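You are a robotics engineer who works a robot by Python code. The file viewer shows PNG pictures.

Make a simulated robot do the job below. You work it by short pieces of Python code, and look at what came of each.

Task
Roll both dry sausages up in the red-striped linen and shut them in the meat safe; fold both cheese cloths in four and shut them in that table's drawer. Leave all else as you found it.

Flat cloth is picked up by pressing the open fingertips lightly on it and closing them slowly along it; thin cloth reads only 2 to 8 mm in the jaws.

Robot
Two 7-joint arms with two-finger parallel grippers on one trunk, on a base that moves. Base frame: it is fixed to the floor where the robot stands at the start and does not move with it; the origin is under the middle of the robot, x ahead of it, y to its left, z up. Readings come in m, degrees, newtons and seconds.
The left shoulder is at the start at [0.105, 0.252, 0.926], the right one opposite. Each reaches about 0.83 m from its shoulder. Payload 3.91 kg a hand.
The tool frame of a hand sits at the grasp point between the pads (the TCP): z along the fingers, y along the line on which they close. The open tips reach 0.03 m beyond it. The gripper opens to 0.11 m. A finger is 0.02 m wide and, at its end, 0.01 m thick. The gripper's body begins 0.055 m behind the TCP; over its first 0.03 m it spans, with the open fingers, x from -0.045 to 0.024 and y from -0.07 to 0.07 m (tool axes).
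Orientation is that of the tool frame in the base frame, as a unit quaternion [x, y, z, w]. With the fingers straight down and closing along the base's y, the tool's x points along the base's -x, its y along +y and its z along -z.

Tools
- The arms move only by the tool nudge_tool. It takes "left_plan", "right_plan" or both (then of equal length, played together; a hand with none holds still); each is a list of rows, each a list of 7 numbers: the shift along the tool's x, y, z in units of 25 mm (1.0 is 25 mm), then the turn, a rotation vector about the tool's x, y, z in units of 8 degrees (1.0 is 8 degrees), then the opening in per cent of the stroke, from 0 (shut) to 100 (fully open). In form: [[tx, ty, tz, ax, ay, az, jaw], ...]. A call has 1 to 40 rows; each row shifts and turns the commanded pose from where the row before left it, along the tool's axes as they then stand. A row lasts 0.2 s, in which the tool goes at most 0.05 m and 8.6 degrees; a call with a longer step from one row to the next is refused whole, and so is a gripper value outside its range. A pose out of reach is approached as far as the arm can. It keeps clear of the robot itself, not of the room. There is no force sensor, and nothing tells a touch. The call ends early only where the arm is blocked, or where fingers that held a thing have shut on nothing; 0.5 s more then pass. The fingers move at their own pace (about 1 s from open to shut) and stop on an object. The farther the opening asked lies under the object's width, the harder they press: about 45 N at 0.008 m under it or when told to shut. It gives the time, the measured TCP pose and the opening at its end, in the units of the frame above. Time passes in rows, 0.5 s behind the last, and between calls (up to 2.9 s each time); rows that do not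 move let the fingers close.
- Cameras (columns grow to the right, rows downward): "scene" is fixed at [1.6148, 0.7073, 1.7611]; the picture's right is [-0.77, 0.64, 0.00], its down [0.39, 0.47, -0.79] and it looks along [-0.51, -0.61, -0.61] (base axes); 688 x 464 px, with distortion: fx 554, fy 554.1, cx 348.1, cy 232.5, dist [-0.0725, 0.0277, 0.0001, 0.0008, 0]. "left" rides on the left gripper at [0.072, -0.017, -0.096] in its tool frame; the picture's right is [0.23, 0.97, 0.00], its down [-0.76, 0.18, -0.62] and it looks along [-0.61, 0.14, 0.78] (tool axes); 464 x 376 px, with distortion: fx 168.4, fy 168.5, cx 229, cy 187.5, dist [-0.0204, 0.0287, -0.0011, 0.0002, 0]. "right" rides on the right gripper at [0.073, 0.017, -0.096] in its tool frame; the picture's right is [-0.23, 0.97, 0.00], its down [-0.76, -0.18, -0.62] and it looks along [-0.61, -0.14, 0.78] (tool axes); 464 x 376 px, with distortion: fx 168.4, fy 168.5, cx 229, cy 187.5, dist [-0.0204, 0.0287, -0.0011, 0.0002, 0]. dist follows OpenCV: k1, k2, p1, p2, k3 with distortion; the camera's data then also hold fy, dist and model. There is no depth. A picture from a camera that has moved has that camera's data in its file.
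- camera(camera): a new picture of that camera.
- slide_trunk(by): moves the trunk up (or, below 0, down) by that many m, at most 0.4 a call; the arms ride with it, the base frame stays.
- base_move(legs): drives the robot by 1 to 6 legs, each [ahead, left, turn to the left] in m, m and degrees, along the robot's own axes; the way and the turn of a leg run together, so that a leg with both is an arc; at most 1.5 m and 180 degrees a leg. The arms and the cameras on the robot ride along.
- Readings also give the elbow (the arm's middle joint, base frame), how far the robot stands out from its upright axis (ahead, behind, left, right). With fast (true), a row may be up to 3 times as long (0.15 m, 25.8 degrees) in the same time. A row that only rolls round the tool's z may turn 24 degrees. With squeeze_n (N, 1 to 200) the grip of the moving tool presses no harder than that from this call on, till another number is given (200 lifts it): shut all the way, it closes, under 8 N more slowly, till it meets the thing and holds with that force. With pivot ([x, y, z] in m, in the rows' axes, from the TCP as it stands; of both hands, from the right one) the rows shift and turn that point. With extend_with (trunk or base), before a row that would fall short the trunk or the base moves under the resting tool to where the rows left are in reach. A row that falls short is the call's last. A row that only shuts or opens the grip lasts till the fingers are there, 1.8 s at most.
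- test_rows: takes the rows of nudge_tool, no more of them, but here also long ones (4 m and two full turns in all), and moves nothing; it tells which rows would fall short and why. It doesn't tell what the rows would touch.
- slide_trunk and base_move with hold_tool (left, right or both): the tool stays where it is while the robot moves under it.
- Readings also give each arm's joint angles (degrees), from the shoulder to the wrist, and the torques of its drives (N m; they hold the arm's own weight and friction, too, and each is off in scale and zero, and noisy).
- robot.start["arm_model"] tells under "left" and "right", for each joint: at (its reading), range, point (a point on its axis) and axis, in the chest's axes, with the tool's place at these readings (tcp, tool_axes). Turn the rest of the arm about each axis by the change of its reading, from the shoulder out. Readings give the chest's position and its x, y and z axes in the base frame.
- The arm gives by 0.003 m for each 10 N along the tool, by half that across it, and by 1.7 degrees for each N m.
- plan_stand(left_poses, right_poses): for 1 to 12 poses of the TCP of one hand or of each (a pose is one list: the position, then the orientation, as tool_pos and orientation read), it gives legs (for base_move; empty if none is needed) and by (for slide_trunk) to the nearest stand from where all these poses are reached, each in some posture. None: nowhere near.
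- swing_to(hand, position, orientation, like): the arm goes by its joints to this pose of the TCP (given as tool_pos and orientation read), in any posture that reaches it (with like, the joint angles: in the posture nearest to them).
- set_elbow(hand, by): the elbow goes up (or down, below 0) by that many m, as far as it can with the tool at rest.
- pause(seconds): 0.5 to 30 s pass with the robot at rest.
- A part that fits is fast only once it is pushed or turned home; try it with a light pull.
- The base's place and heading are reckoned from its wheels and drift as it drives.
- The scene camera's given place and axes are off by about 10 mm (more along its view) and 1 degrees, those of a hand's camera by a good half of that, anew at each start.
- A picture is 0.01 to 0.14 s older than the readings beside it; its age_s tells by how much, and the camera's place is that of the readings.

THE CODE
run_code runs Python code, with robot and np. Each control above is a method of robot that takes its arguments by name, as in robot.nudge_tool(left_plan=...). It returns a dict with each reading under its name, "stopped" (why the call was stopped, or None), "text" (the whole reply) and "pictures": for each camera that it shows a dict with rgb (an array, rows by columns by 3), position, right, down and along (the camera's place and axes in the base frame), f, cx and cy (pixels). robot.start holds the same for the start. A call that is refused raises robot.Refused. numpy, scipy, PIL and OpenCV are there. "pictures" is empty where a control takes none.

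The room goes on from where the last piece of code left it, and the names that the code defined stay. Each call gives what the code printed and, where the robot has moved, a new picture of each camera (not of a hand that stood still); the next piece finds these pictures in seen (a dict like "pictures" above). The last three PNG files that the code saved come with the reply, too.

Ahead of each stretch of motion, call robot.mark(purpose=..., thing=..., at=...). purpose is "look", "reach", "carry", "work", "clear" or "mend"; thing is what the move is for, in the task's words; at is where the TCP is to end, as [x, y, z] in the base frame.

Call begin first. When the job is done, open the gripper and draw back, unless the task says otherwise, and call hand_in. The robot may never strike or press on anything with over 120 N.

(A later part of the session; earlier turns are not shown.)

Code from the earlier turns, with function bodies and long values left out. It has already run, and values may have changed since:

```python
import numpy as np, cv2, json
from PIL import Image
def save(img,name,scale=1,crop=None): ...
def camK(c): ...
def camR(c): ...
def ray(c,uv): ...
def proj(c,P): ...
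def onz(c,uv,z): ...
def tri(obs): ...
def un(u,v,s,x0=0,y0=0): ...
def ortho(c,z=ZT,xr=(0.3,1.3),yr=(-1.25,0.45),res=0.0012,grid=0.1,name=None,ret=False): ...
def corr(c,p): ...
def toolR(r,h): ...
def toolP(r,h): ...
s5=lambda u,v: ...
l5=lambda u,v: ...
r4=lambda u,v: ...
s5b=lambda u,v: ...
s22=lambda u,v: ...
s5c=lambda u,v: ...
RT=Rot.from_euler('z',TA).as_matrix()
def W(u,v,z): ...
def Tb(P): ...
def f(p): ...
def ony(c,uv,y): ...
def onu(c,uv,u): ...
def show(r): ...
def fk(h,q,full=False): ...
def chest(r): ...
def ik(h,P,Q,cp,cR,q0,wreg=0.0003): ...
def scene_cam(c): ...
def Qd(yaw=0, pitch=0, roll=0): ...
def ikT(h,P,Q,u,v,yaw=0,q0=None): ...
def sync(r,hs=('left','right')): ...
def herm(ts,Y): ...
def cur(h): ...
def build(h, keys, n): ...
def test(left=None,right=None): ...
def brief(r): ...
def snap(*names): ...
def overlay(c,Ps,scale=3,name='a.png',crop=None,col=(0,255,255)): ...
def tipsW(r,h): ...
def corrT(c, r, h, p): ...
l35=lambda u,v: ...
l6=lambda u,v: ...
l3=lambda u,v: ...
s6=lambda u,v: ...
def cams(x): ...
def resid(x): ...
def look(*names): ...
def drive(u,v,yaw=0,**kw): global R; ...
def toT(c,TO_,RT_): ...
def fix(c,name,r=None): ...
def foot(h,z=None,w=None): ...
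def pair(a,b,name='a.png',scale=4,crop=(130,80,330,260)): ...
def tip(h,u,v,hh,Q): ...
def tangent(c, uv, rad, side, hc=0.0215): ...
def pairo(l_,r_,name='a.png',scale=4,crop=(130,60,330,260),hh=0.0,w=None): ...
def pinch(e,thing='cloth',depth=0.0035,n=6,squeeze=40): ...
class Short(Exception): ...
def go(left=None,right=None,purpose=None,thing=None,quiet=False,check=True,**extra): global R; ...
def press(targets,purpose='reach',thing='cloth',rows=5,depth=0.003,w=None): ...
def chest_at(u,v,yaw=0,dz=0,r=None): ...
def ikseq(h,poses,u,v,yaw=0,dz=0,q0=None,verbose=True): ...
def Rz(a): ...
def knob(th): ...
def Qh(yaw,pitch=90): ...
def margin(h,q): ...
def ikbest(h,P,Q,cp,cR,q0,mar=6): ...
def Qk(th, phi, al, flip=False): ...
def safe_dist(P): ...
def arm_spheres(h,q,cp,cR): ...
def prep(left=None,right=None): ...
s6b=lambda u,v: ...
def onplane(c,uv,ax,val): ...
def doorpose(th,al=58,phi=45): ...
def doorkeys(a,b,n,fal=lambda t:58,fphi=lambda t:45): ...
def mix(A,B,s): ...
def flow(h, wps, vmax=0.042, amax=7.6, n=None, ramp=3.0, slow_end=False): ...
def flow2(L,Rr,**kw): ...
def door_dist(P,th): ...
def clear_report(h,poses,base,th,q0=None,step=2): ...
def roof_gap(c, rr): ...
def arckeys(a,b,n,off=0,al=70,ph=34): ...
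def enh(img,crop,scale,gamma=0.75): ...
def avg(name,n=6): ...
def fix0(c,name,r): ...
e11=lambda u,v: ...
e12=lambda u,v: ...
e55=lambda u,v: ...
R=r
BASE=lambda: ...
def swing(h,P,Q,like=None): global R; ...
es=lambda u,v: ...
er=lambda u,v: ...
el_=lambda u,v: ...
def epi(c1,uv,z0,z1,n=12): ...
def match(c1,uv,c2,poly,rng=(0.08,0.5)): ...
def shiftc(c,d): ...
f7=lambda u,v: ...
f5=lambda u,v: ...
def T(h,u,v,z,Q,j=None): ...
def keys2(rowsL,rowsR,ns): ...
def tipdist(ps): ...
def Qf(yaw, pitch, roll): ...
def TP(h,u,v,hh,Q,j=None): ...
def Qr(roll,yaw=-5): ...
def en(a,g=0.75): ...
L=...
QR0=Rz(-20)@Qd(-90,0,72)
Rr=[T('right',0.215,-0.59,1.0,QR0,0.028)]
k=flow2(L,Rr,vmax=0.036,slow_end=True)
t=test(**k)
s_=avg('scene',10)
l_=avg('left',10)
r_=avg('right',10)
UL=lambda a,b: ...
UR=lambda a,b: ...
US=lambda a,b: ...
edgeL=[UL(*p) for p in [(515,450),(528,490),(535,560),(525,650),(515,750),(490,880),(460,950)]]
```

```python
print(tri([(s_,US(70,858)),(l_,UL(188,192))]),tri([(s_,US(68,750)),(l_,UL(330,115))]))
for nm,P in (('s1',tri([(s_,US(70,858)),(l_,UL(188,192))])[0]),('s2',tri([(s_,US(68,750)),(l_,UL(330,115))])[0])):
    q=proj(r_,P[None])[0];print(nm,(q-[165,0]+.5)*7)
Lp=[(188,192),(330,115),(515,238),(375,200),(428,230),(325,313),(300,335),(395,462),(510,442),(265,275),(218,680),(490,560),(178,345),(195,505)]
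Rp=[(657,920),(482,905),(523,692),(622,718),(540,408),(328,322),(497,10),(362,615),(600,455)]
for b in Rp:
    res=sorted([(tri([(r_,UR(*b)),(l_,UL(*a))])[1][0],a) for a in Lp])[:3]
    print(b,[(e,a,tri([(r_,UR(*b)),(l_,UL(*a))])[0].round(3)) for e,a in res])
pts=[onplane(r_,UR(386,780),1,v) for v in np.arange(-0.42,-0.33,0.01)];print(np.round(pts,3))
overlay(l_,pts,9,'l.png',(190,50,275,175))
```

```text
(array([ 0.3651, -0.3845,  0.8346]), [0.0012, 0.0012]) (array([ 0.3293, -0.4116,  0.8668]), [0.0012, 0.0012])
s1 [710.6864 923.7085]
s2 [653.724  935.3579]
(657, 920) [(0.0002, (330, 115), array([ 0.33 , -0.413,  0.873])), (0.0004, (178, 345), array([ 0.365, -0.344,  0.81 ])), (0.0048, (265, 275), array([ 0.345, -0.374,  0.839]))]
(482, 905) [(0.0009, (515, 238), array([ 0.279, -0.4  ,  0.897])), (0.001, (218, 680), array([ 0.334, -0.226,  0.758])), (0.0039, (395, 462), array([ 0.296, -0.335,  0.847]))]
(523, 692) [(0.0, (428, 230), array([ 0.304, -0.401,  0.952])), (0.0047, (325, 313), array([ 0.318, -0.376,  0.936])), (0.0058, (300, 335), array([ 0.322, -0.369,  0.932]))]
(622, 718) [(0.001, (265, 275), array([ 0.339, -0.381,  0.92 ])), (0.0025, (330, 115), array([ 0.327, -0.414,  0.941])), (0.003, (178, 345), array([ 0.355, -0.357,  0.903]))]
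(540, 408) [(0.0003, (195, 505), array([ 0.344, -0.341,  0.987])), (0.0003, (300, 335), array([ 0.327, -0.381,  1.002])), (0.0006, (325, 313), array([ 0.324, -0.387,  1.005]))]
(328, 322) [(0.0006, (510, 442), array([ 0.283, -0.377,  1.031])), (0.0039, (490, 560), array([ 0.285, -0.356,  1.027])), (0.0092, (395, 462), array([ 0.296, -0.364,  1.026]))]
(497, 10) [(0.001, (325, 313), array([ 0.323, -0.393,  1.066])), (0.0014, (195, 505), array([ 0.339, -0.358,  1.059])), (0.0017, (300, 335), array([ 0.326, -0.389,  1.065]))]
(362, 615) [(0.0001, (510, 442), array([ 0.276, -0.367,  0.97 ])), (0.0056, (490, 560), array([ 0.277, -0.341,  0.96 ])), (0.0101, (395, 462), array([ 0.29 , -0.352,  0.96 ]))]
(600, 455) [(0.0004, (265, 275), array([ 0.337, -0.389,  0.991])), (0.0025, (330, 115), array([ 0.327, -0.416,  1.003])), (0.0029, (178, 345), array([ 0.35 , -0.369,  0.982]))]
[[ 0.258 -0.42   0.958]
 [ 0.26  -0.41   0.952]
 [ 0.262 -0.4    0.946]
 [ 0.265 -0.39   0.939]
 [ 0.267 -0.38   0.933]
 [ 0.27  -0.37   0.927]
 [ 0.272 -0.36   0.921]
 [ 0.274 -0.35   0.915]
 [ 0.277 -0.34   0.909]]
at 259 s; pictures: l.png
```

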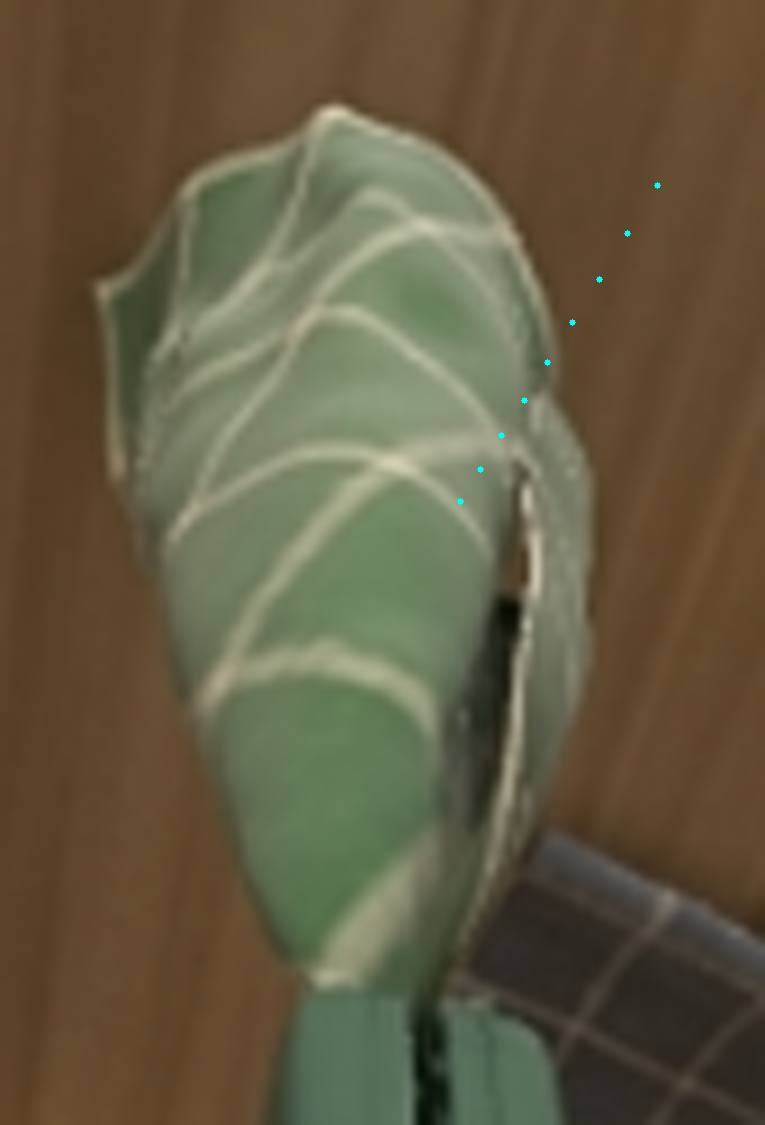

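```python
QL=Qf(90,14,-32)
L=[T('left',0.295,-0.350,1.228,QL)]
QR1=Rz(-20)@Qd(-90,0,76)
Rr=[T('right',0.228,-0.515,1.0,QR1,0.026)]
k=flow2(L,Rr,vmax=0.03,amax=5.5,slow_end=True);print(len(k['left']));t=test(**k)
if 'every row' in t['text']:
    r=go(**k,purpose='reach',thing='green cheese cloth')
    s_=avg('scene',6);l_=avg('left',6);r_=avg('right',6)
    Image.fromarray(enh(s_['rgb'],(380,100,510,330),5)).save('s.png')
    Image.fromarray(enh(l_['rgb'],(130,60,340,260),5,0.8)).save('l.png')
    Image.fromarray(enh(r_['rgb'],(140,0,320,200),5,0.8)).save('r.png')
```

```text
10
every row is in reach
stopped: None t 261.6
left [ 0.2879 -0.3325  1.2532] err [-0.001   0.0016  0.0005] 0.3 jaw 0.0018 q [124.9, 51.3, -78.7, 112.2, -67.0, 74.4, -27.9] tq [17.43, -1.48, 9.73, -2.4, -0.14, -0.62, -0.11] elbow [0.11 0.02 1.3 ]
right [ 0.2173 -0.541   1.0137] err [-0.0007  0.0014  0.0004] 0.1 jaw 0.027 q [88.0, 58.7, -104.5, 132.4, -34.1, -8.1, -82.0] tq [14.9, 1.68, 9.54, 4.34, -0.07, -0.23, -0.04] elbow [ 0.07 -1.    1.15]
base [-0.1493 -0.4704] -0.1 trunk [-0.476, 0.038]
at 262 s; pictures: scene, right, left, s.png, l.png, r.png
```

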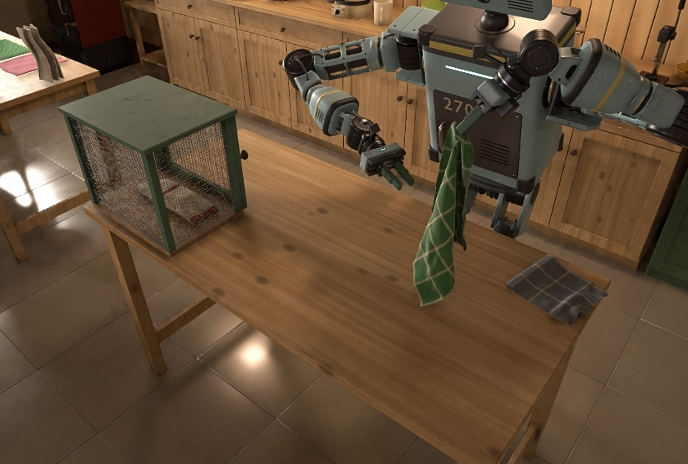

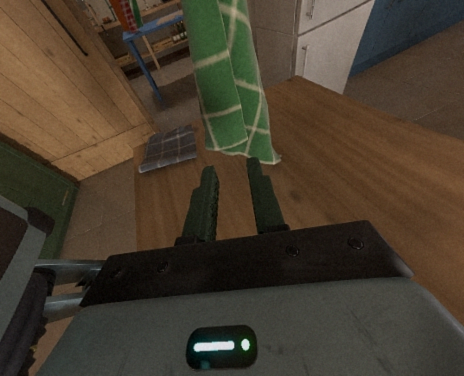

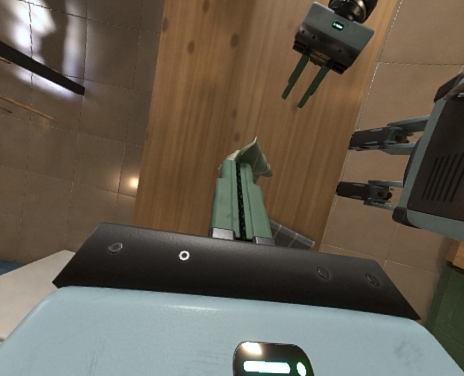

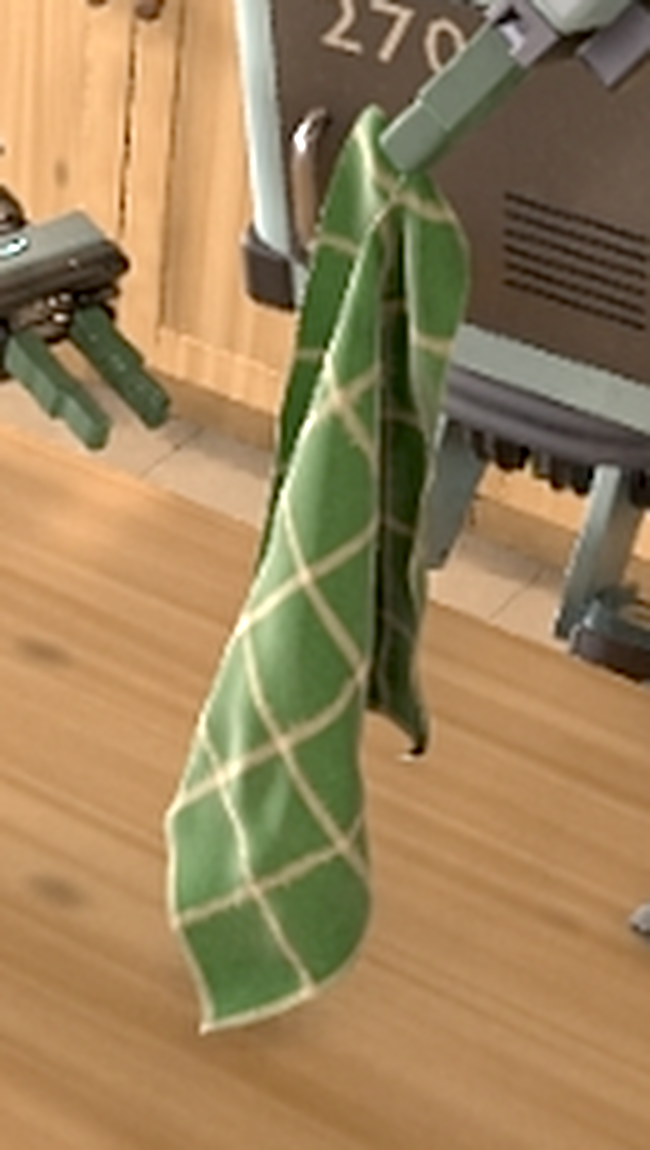

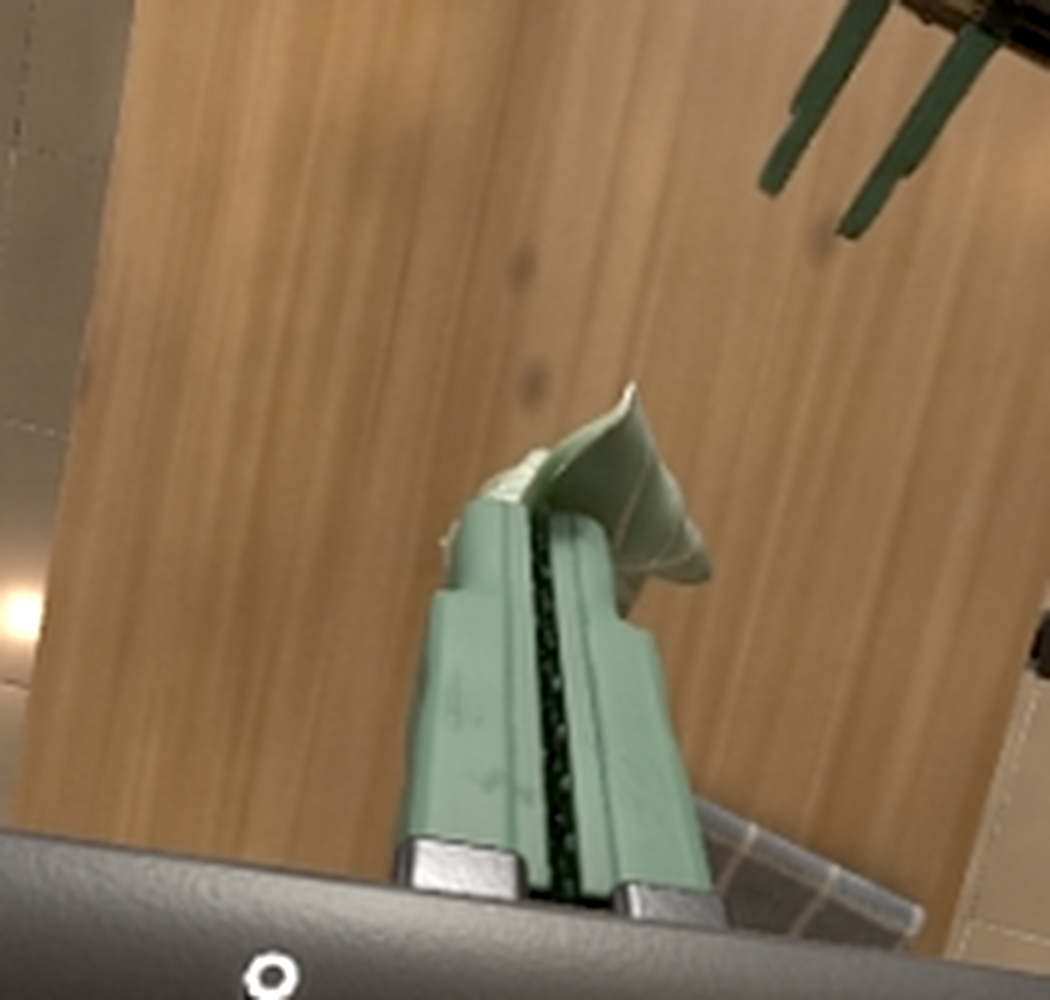

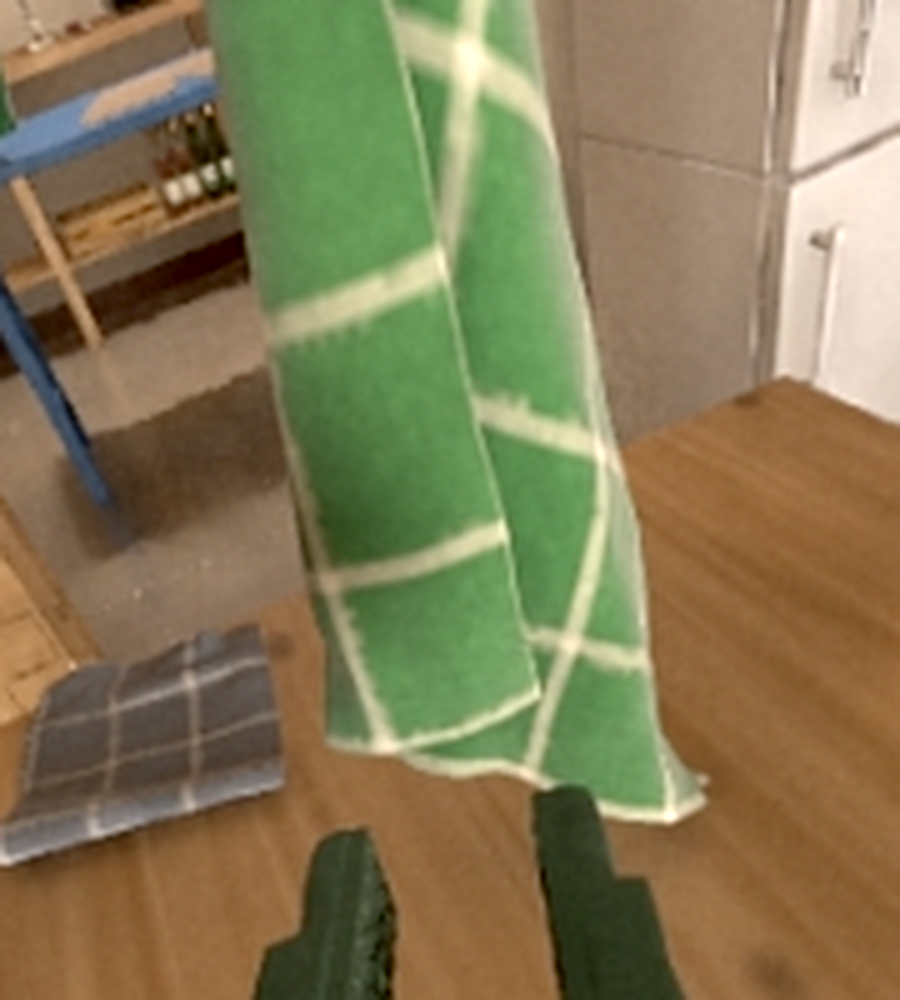

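```python
UL=lambda a,b:un(a,b,5,130,60);UR=lambda a,b:un(a,b,5,140,0);US=lambda a,b:un(a,b,5,380,100)
P,Q=Tb(toolP(R,'right')),RT.T@toolR(R,'right');w=R['right_gripper_width']/2+0.005
ft=np.array([P+Q@[0,s*w,0.03] for s in (1,-1)]);print(ft,[(proj(l_,ft)-[130,60]+.5)*5])
for a,f in (((768,194),ft[0]),((845,238),ft[1])):
    print('offset',onz(l_,UL(*a),f[2])-f)
off=np.mean([onz(l_,UL(*a),f[2])-f for a,f in (((768,194),ft[0]),((845,238),ft[1]))],0);lc=shiftc(l_,-off)
for nm,b,a in (('corner',(538,695),(632,385)),('stripe',(385,748),(692,527)),('turn',(328,740),(710,578))):
    print(nm,tri([(r_,UR(*b)),(lc,UL(*a))]),tri([(r_,UR(*b)),(l_,UL(*a))]))
edgeL=[UL(*p) for p in [(632,385),(622,410),(590,432),(555,455),(535,490)]]
for p in [(505,530),(442,255),(385,5)]: print(p,match(r_,UR(*p),lc,edgeL))
for b,a in (((572,640),(250,890)),((600,448),(225,772)),((533,772),(168,815)),((670,818),(168,815)),((700,800),(175,920))):
    print(b,a,tri([(r_,UR(*b)),(s_,US(*a))]))
```

```text
[[ 0.2446 -0.5199  1.0065]
 [ 0.2098 -0.5073  1.0064]] [array([[778.0293, 173.9881],
       [857.9174, 219.0945]])]
offset [0.002  0.0083 0.    ]
offset [0.003 0.008 0.   ]
corner (array([ 0.2783, -0.442 ,  0.9723]), [0.0044, 0.0044]) (array([ 0.281 , -0.4351,  0.9667]), [0.0043, 0.0043])
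stripe (array([ 0.2387, -0.3878,  0.9358]), [0.0001, 0.0001]) (array([ 0.2402, -0.38  ,  0.9296]), [0.0005, 0.0005])
turn (array([ 0.2238, -0.3646,  0.9313]), [0.0002, 0.0002]) (array([ 0.225 , -0.3564,  0.9252]), [0.0007, 0.0007])
(505, 530) (array([ 0.2793, -0.4232,  1.0084]), 2.4)
(442, 255) (array([ 0.279 , -0.4134,  1.0619]), 2.4)
(385, 5) (array([ 0.2786, -0.4071,  1.0949]), 2.6)
(572, 640) (250, 890) (array([ 0.3572, -0.3265,  0.8828]), [0.0187, 0.0187])
(600, 448) (225, 772) (array([ 0.3721, -0.338 ,  0.961 ]), [0.02, 0.02])
(533, 772) (168, 815) (array([ 0.3139, -0.39  ,  0.8724]), [0.0281, 0.0281])
(670, 818) (168, 815) (array([ 0.3342, -0.4075,  0.862 ]), [0.0007, 0.0007])
(700, 800) (175, 920) (array([ 0.3671, -0.3796,  0.8304]), [0.0009, 0.0009])
at 262 s; pictures: none, as the robot has not moved
```

```python
S1=tri([(r_,UR(385,748)),(lc,UL(692,527))])[0]
vs=np.arange(-0.45,-0.395,0.01)
pc=np.array([onplane(r_,UR(538,695),1,v) for v in vs]);p1=np.array([onplane(r_,UR(505,530),1,v) for v in vs]);p2=np.array([onplane(r_,UR(442,255),1,v) for v in vs])
for a,b,c in zip(pc,p1,p2): print(a.round(3),round(np.linalg.norm(a-S1),3),b.round(3),c.round(3),round(np.linalg.norm(a-b),3),round(np.linalg.norm(b-c),3))
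a=enh(l_['rgb'],(215,120,290,195),12,0.8).copy()
for ps,col in ((pc,(0,255,255)),(p1,(255,0,0)),(p2,(0,0,255))):
    for u,v in (proj(lc,ps)-[215,120]+.5)*12: cv2.circle(a,(int(u),int(v)),3,col,-1)
Image.fromarray(a).save('l.png')
a=enh(s_['rgb'],(410,120,480,270),7).copy()
for ps,col in ((pc,(0,255,255)),(p1,(255,0,0)),(p2,(0,0,255)),(ft,(255,255,0))):
    for u,v in (proj(s_,ps)-[410,120]+.5)*7: cv2.circle(a,(int(u),int(v)),3,col,-1)
Image.fromarray(a).save('s.png')
```

```text
[ 0.27 -0.45  0.98] 0.082 [ 0.269 -0.45   1.023] [ 0.265 -0.45   1.071] 0.044 0.048
[ 0.274 -0.44   0.971] 0.073 [ 0.273 -0.44   1.018] [ 0.269 -0.44   1.069] 0.046 0.051
[ 0.278 -0.43   0.963] 0.064 [ 0.277 -0.43   1.012] [ 0.273 -0.43   1.066] 0.049 0.054
[ 0.282 -0.42   0.955] 0.058 [ 0.28  -0.42   1.007] [ 0.277 -0.42   1.064] 0.052 0.057
[ 0.286 -0.41   0.947] 0.054 [ 0.284 -0.41   1.001] [ 0.28  -0.41   1.061] 0.054 0.06
[ 0.29  -0.4    0.939] 0.053 [ 0.288 -0.4    0.996] [ 0.284 -0.4    1.059] 0.057 0.063
at 262 s; pictures: l.png, s.png
```

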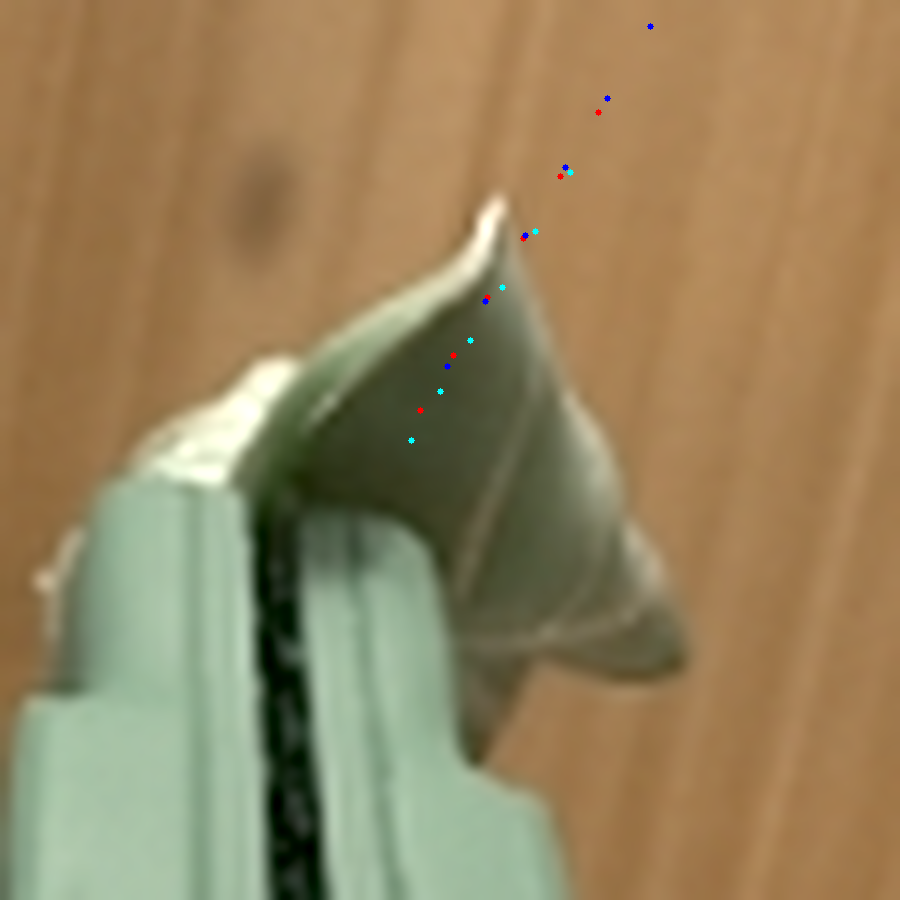

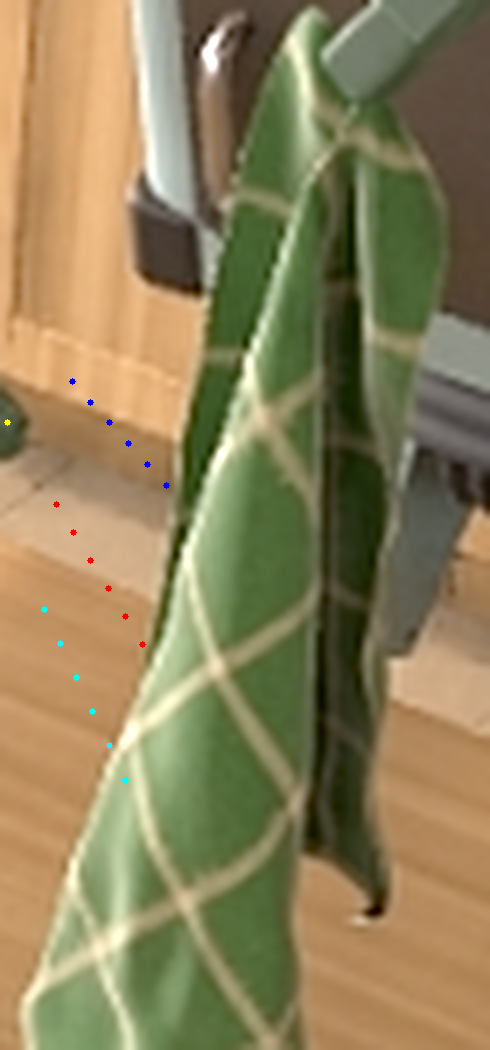

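```python
def TR(u,v,z,Q,j=None): return (np.array([u,v,z])-0.03*Q[:,2],Q,j)
r0=r_
QR2=Rz(40)@Qd(-90,0,80)
C=np.array([0.2727,-0.3966,0.961]);Pre=C-0.072*QR2[:,2];print(Pre)
Rr=[TR(0.285,-0.49,0.987,Rz(15)@Qd(-90,0,78)),TR(*Pre,QR2,0.026)]
k=dict(right=flow('right',Rr,vmax=0.03,amax=6.5));print(len(k['right']));t=test(**k)
k2=dict(right=flow('right',Rr+[TR(*C,QR2)],vmax=0.03,amax=6.5));t2=test(**k2)
if 'every row' in t['text'] and 'every row' in t2['text']:
    r=go(**k,purpose='reach',thing='green cheese cloth')
    s_=avg('scene',6);l_=avg('left',6);r_=avg('right',6)
    Image.fromarray(enh(s_['rgb'],(370,100,510,330),5)).save('s.png')
    Image.fromarray(enh(l_['rgb'],(130,60,340,260),5,0.8)).save('l.png')
    Image.fromarray(enh(r_['rgb'],(140,0,340,210),5,0.8)).save('r.png')
```

```text
[ 0.3183 -0.4509  0.9735]
12
every row is in reach
every row is in reach
stopped: None t 265.6
left [ 0.2881 -0.3325  1.253 ] err [-0.0008  0.0016  0.0003] 0.4 jaw 0.0018 q [124.7, 51.3, -78.8, 112.2, -67.1, 74.4, -28.0] tq [17.75, -0.84, 10.1, -2.09, -0.01, -0.77, -0.15] elbow [0.11 0.02 1.3 ]
right [ 0.3364 -0.4719  0.9789] err [-0.0008  0.0016  0.0002] 0.2 jaw 0.027 q [84.3, 9.5, -85.1, 42.0, -27.1, 93.8, -106.2] tq [26.4, -0.13, 8.56, 2.29, 1.35, 0.34, 0.02] elbow [ 0.2  -0.75  1.1 ]
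base [-0.1493 -0.4704] -0.1 trunk [-0.476, 0.038]
at 266 s; pictures: scene, right, s.png, l.png, r.png
```

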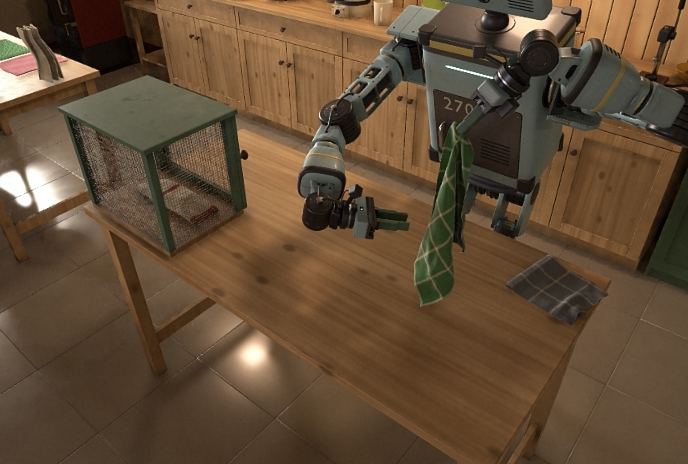

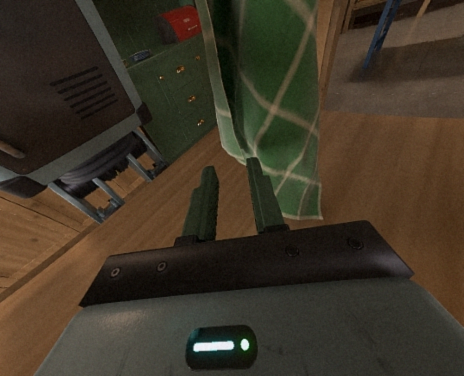

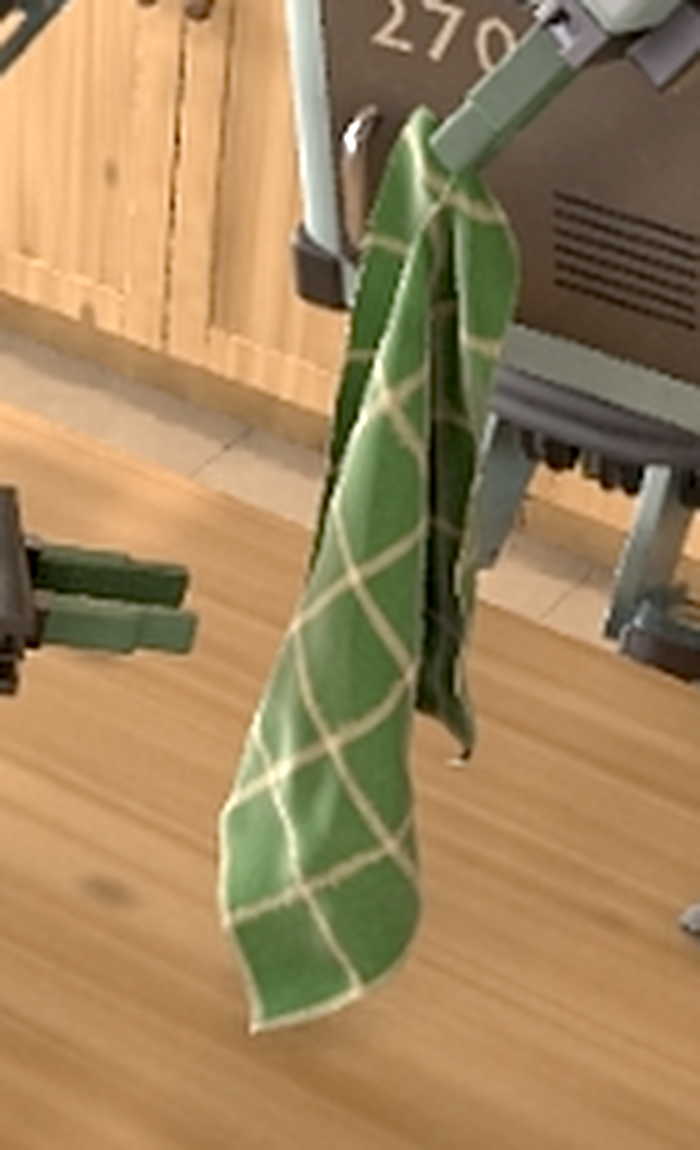

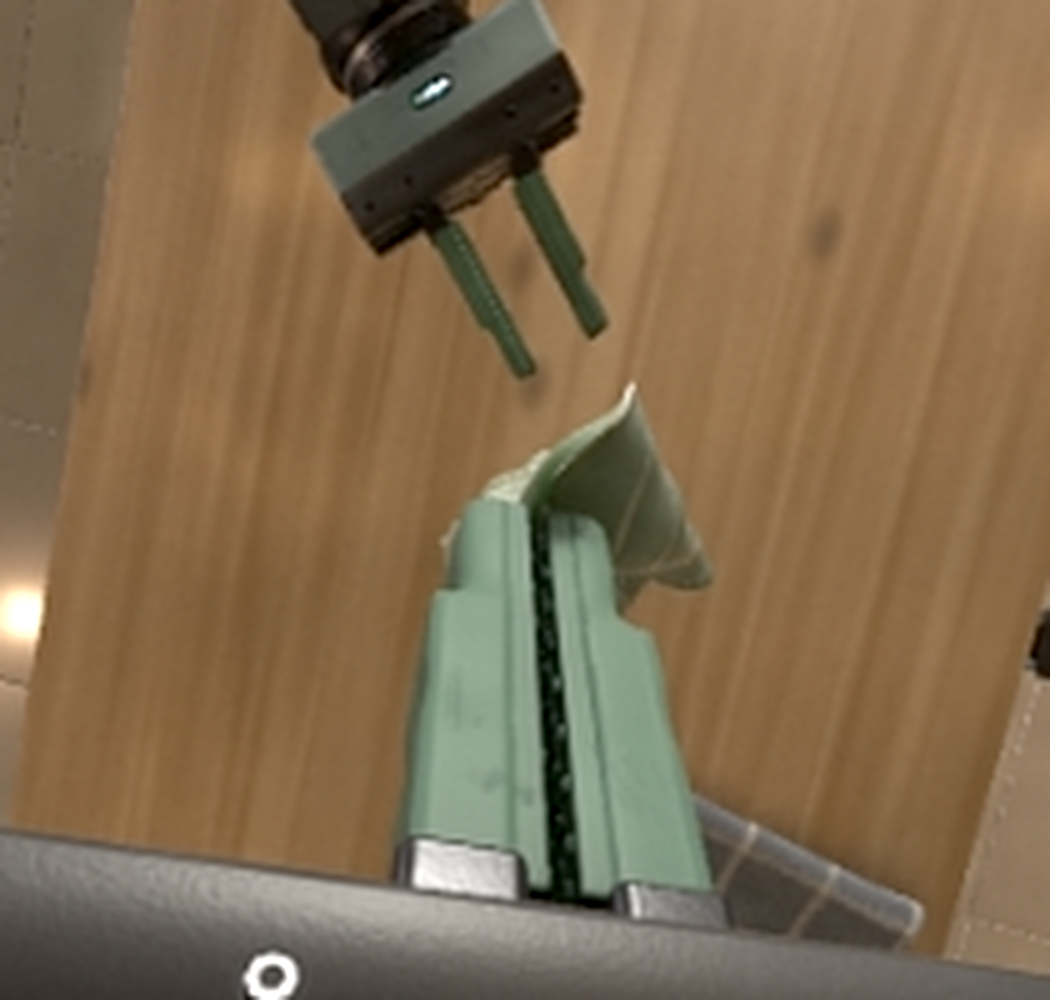

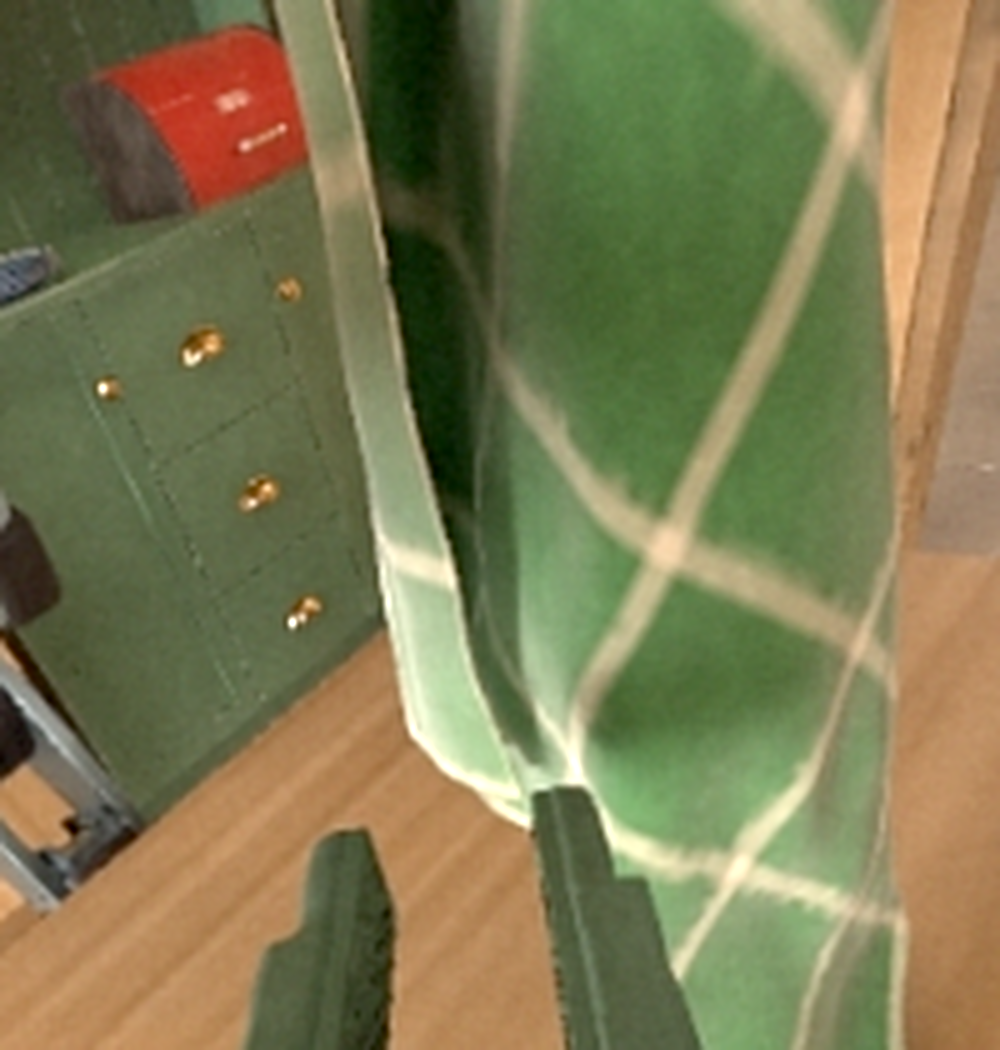

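```python
def TT(b0,b1): 
    P,e=tri([(r0,un(*b0,5,140,0)),(r_,un(*b1,5,140,0))]);return P.round(4),e[0]
for nm,b0,b1 in (('s1',(505,530),(452,575)),('s2',(442,255),(372,190)),('corner',(538,695),(533,808)),('stripe',(385,748),(415,735)),('x11',(328,582),(380,550)),
                 ('mainA',(572,640),(668,548)),('mainB',(600,448),(852,115)),('mainC',(533,772),(578,775)),('mainC2',(533,772),(738,868)),('mainD',(445,255),(495,350))):
    print(nm,TT(b0,b1))
print(match(r0,un(538,695,5,140,0),r_,[un(*p,5,140,0) for p in ((470,660),(505,750),(533,808),(560,865))]))
```

```text
s1 (array([ 0.287 , -0.4037,  0.9973]), 0.0004)
s2 (array([ 0.2842, -0.3994,  1.0563]), 0.002)
corner (array([ 0.292 , -0.3978,  0.9352]), 0.0016)
stripe (array([ 0.2394, -0.3828,  0.9315]), 0.0003)
x11 (array([ 0.2408, -0.3767,  0.9871]), 0.0029)
mainA (array([ 0.3111, -0.3815,  0.9684]), 0.0236)
mainB (array([ 0.3348, -0.3802,  1.0243]), 0.027)
mainC (array([ 0.287 , -0.3809,  0.9108]), 0.0147)
mainC2 (array([ 0.3117, -0.3195,  0.8398]), 0.0058)
mainD (array([ 0.2924, -0.3843,  1.0416]), 0.0124)
(array([ 0.291 , -0.3988,  0.938 ]), 0.0)
at 266 s; pictures: none, as the robot has not moved
```

```python
for nm,b0,b1 in (('A',(600,448),(668,548)),('B',(572,640),(738,868)),('D',(470,55),(495,350)),('E',(445,255),(495,350)),('F',(478,408),(480,610)),('G',(478,408),(578,775))):
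    print(nm,TT(b0,b1))
def fing(C,Q,w):
    return np.array([C+Q@[a,s*(w/2+b),-d] for s in(-1,1) for a in (0,) for b in (0,.01) for d in (0,0.015,0.03)])
QR3=Rz(48)@Qd(-90,0,80)
for z,C in ((1.01,np.array([0.269,-0.391,1.01])),(0.953,np.array([0.271,-0.389,0.953]))):
    print(fing(C,QR3,0.02).round(3))
overlay(r_,np.vstack([fing(np.array([0.269,-0.391,1.01]),QR3,0.02),fing(np.array([0.271,-0.389,0.953]),QR3,0.02)]),5,'r.png',(140,0,340,210))
```

```text
A (array([ 0.3255, -0.3881,  0.9994]), 0.0008)
B (array([ 0.3299, -0.3606,  0.91  ]), 0.0116)
D (array([ 0.3023, -0.3996,  1.0596]), 0.0253)
E (array([ 0.2924, -0.3843,  1.0416]), 0.0124)
F (array([ 0.2927, -0.4006,  1.0091]), 0.0177)
G (array([ 0.3065, -0.4012,  0.9946]), 0.0345)
[[ 0.262 -0.398  1.01 ]
 [ 0.273 -0.408  1.013]
 [ 0.284 -0.418  1.015]
 [ 0.256 -0.406  1.01 ]
 [ 0.267 -0.416  1.013]
 [ 0.278 -0.426  1.015]
 [ 0.276 -0.384  1.01 ]
 [ 0.287 -0.393  1.013]
 [ 0.298 -0.403  1.015]
 [ 0.282 -0.376  1.01 ]
 [ 0.293 -0.386  1.013]
 [ 0.304 -0.396  1.015]]
[[ 0.264 -0.396  0.953]
 [ 0.275 -0.406  0.956]
 [ 0.286 -0.416  0.958]
 [ 0.258 -0.404  0.953]
 [ 0.269 -0.414  0.956]
 [ 0.28  -0.424  0.958]
 [ 0.278 -0.382  0.953]
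 [ 0.289 -0.391  0.956]
 [ 0.3   -0.401  0.958]
 [ 0.284 -0.374  0.953]
 [ 0.295 -0.384  0.956]
 [ 0.306 -0.394  0.958]]
at 266 s; pictures: r.png
```

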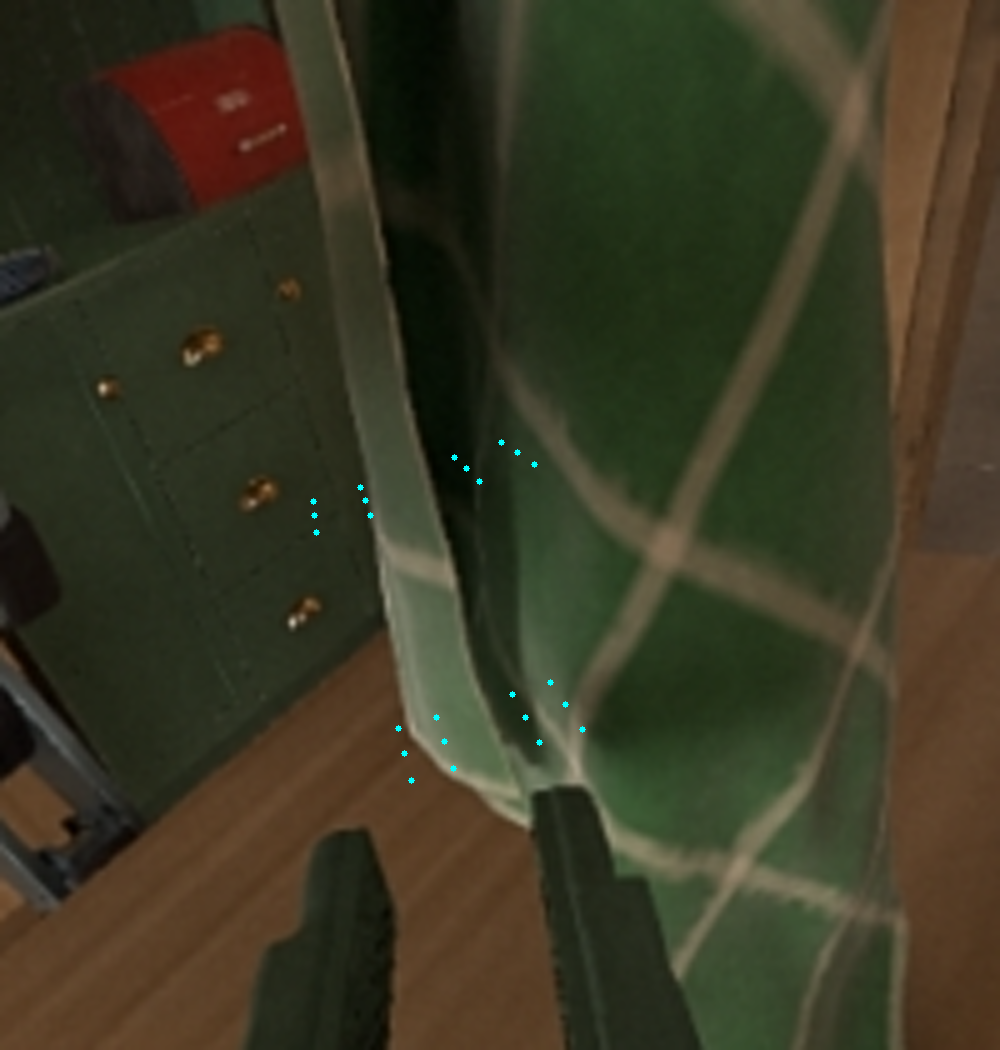

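```python
QR3=Rz(48)@Qd(-90,0,80);zt=QR3[:,2]
C1=np.array([0.2695,-0.392,1.008]);C2=np.array([0.2712,-0.388,0.954])
Rr=[TR(*(C1-0.045*zt),QR3,0.022),TR(*(C1-0.012*zt),QR3,0.022),TR(C1[0],C1[1]+0.001,0.997,QR3,0.022),TR(*C2,QR3,0.018)]
k=dict(right=flow('right',Rr,vmax=0.016,amax=5,ramp=2));print(len(k['right']));t=test(**k)
if 'every row' in t['text']:
    r=go(**k,purpose='reach',thing='green cheese cloth')
    r_=avg('right',6);s_=avg('scene',4)
    Image.fromarray(enh(s_['rgb'],(370,100,510,330),5)).save('s.png')
    Image.fromarray(enh(r_['rgb'],(150,40,330,230),6,0.7)).save('r.png')
```

```text
11
every row is in reach
stopped: None t 268.1
left [ 0.2879 -0.333   1.2531] err [-0.001   0.0011  0.0004] 0.4 jaw 0.0018 q [124.7, 51.3, -78.8, 112.2, -67.1, 74.4, -27.9] tq [17.93, -0.98, 9.75, -2.24, -0.11, -0.78, -0.14] elbow [0.11 0.02 1.3 ]
right [ 0.2925 -0.4065  0.9592] err [-0.0006  0.0013 -0.    ] 0.2 jaw 0.018 q [82.4, 0.1, -87.7, 38.6, -28.6, 94.4, -108.1] tq [25.16, -1.32, 7.6, 2.84, 1.3, 0.36, 0.01] elbow [ 0.19 -0.7   1.09]
base [-0.1493 -0.4704] -0.1 trunk [-0.476, 0.038]
at 268 s; pictures: scene, right, s.png, r.png
```

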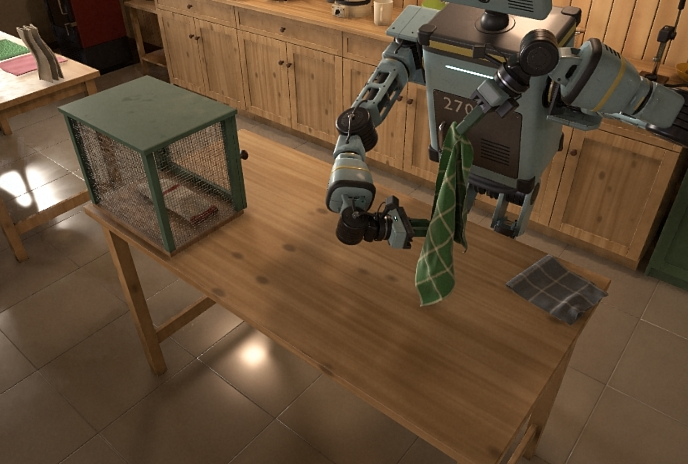

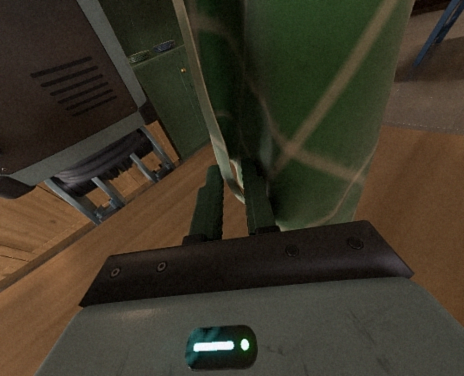

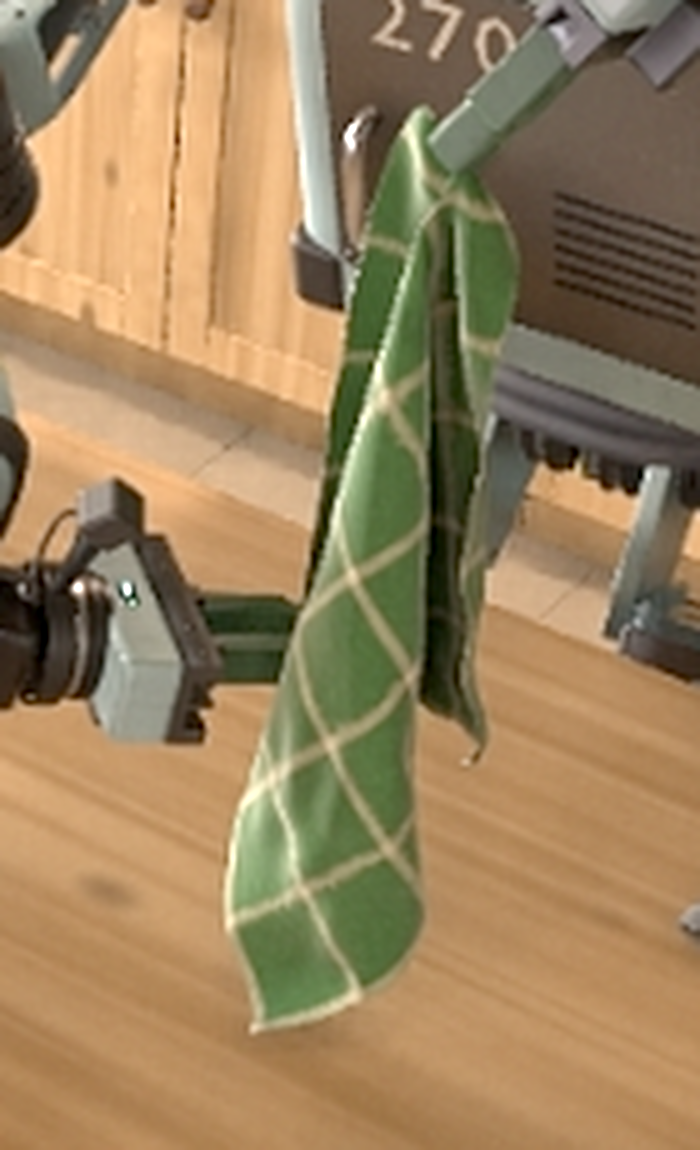

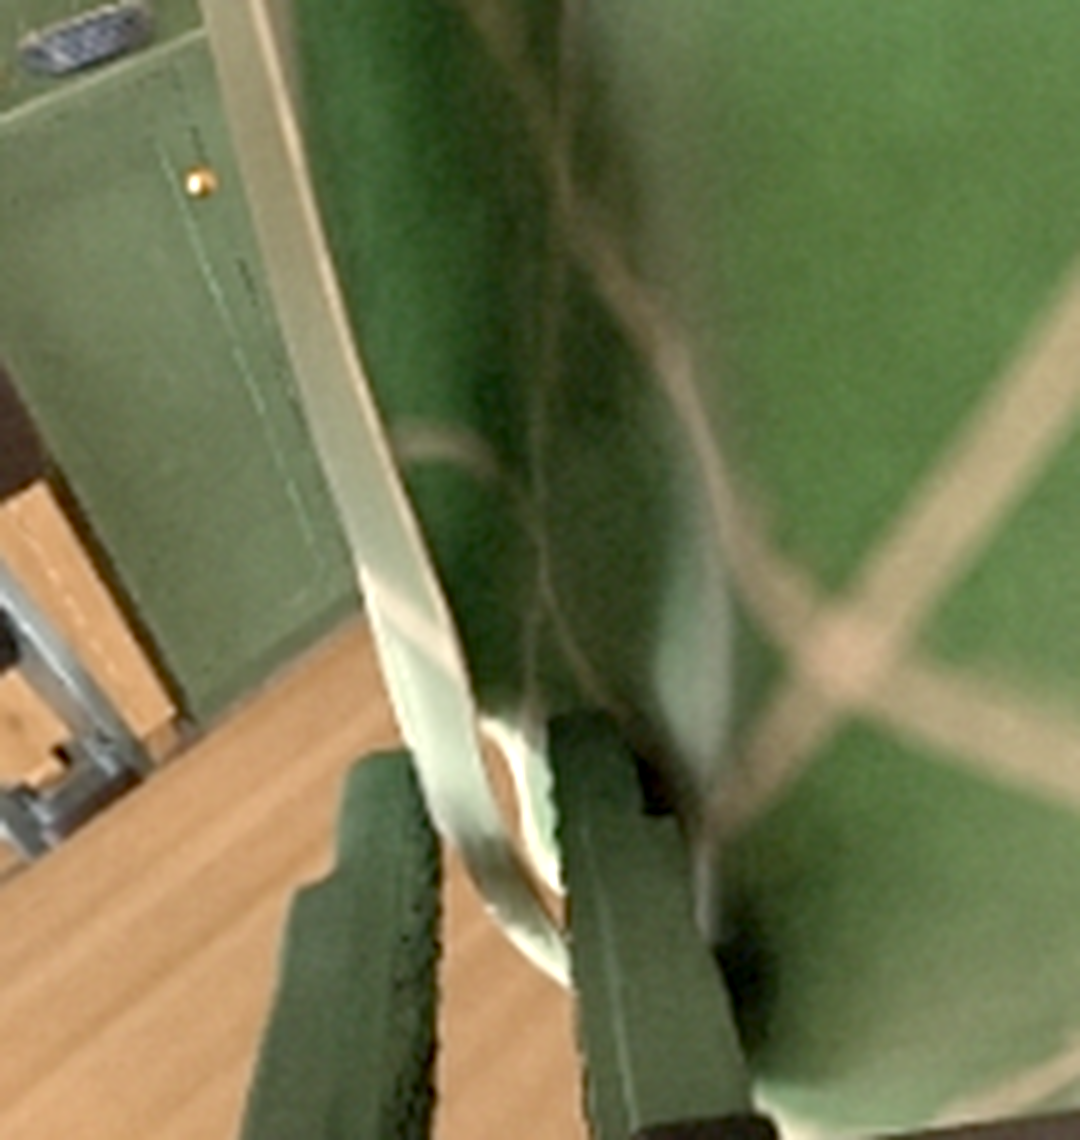

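```python
r=go(right=[(3,None,None,0.0)],purpose='work',thing='green cheese cloth',quiet=True,squeeze_n=40);print(r['right_gripper_width'])
r_=avg('right',3);Image.fromarray(enh(r_['rgb'],(150,40,330,230),5,0.7)).save('r0.png')
L=[T('left',0.29,-0.35,1.226,Qf(90,12,-33)),T('left',0.26,-0.35,1.215,Qf(90,8,-35)),T('left',0.215,-0.35,1.185,Qf(90,3,-38)),T('left',0.19,-0.35,1.165,Qf(90,0,-40))]
Rr=[TR(0.262,-0.43,0.965,Rz(32)@Qd(-90,0,74)),TR(0.24,-0.525,1.02,Rz(12)@Qd(-90,0,52)),TR(0.21,-0.605,1.11,Rz(3)@Qd(-90,0,24)),TR(0.19,-0.63,1.171,Qd(-90,0,6))]
n=22
k=dict(left=[(a,)+w for a,w in zip((5,11,17,22),L)],right=[(a,)+w for a,w in zip((5,11,17,22),Rr)])
kw,ps=prep(**k);print(tipdist(ps).round(3));t=test(**k)
if 'every row' in t['text'] and r['right_gripper_width']>0.0008 and tipdist(ps).max()<0.286:
    r=go(**k,purpose='work',thing='green cheese cloth')
    s_=avg('scene',4);l_,r_=look('left','right')
    Image.fromarray(enh(s_['rgb'],(340,40,560,330),4)).save('s.png')
    Image.fromarray(np.hstack([enh(l_['rgb'],(100,0,380,260),3,0.7),enh(r_['rgb'],(100,0,380,260),3,0.7)])).save('lr.png')
```

```text
0.0018
[0.283 0.282 0.282 0.281 0.28  0.279 0.277 0.274 0.271 0.269 0.267 0.266 0.265 0.264 0.265 0.266 0.268 0.269 0.271 0.275 0.278 0.28 ]
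every row is in reach
stopped: None t 274.2
left [ 0.1892 -0.3292  1.1882] err [-0.0008  0.0015  0.0002] 0.2 jaw 0.0018 q [115.2, 63.6, -77.2, 130.8, -59.0, 65.4, -21.5] tq [14.92, -1.08, 8.9, -2.16, 0.2, -0.58, -0.1] elbow [0.06 0.06 1.26]
right [ 0.189  -0.6318  1.2011] err [-0.001   0.0013  0.0003] 0.3 jaw 0.0018 q [149.9, 44.4, -107.2, 123.6, -54.5, 80.4, -17.1] tq [16.02, -1.82, 9.83, -5.27, 0.14, -0.08, 0.07] elbow [ 0.08 -0.94  1.39]
base [-0.1493 -0.4704] -0.1 trunk [-0.476, 0.038]
at 274 s; pictures: scene, right, left, r0.png, s.png, lr.png
```

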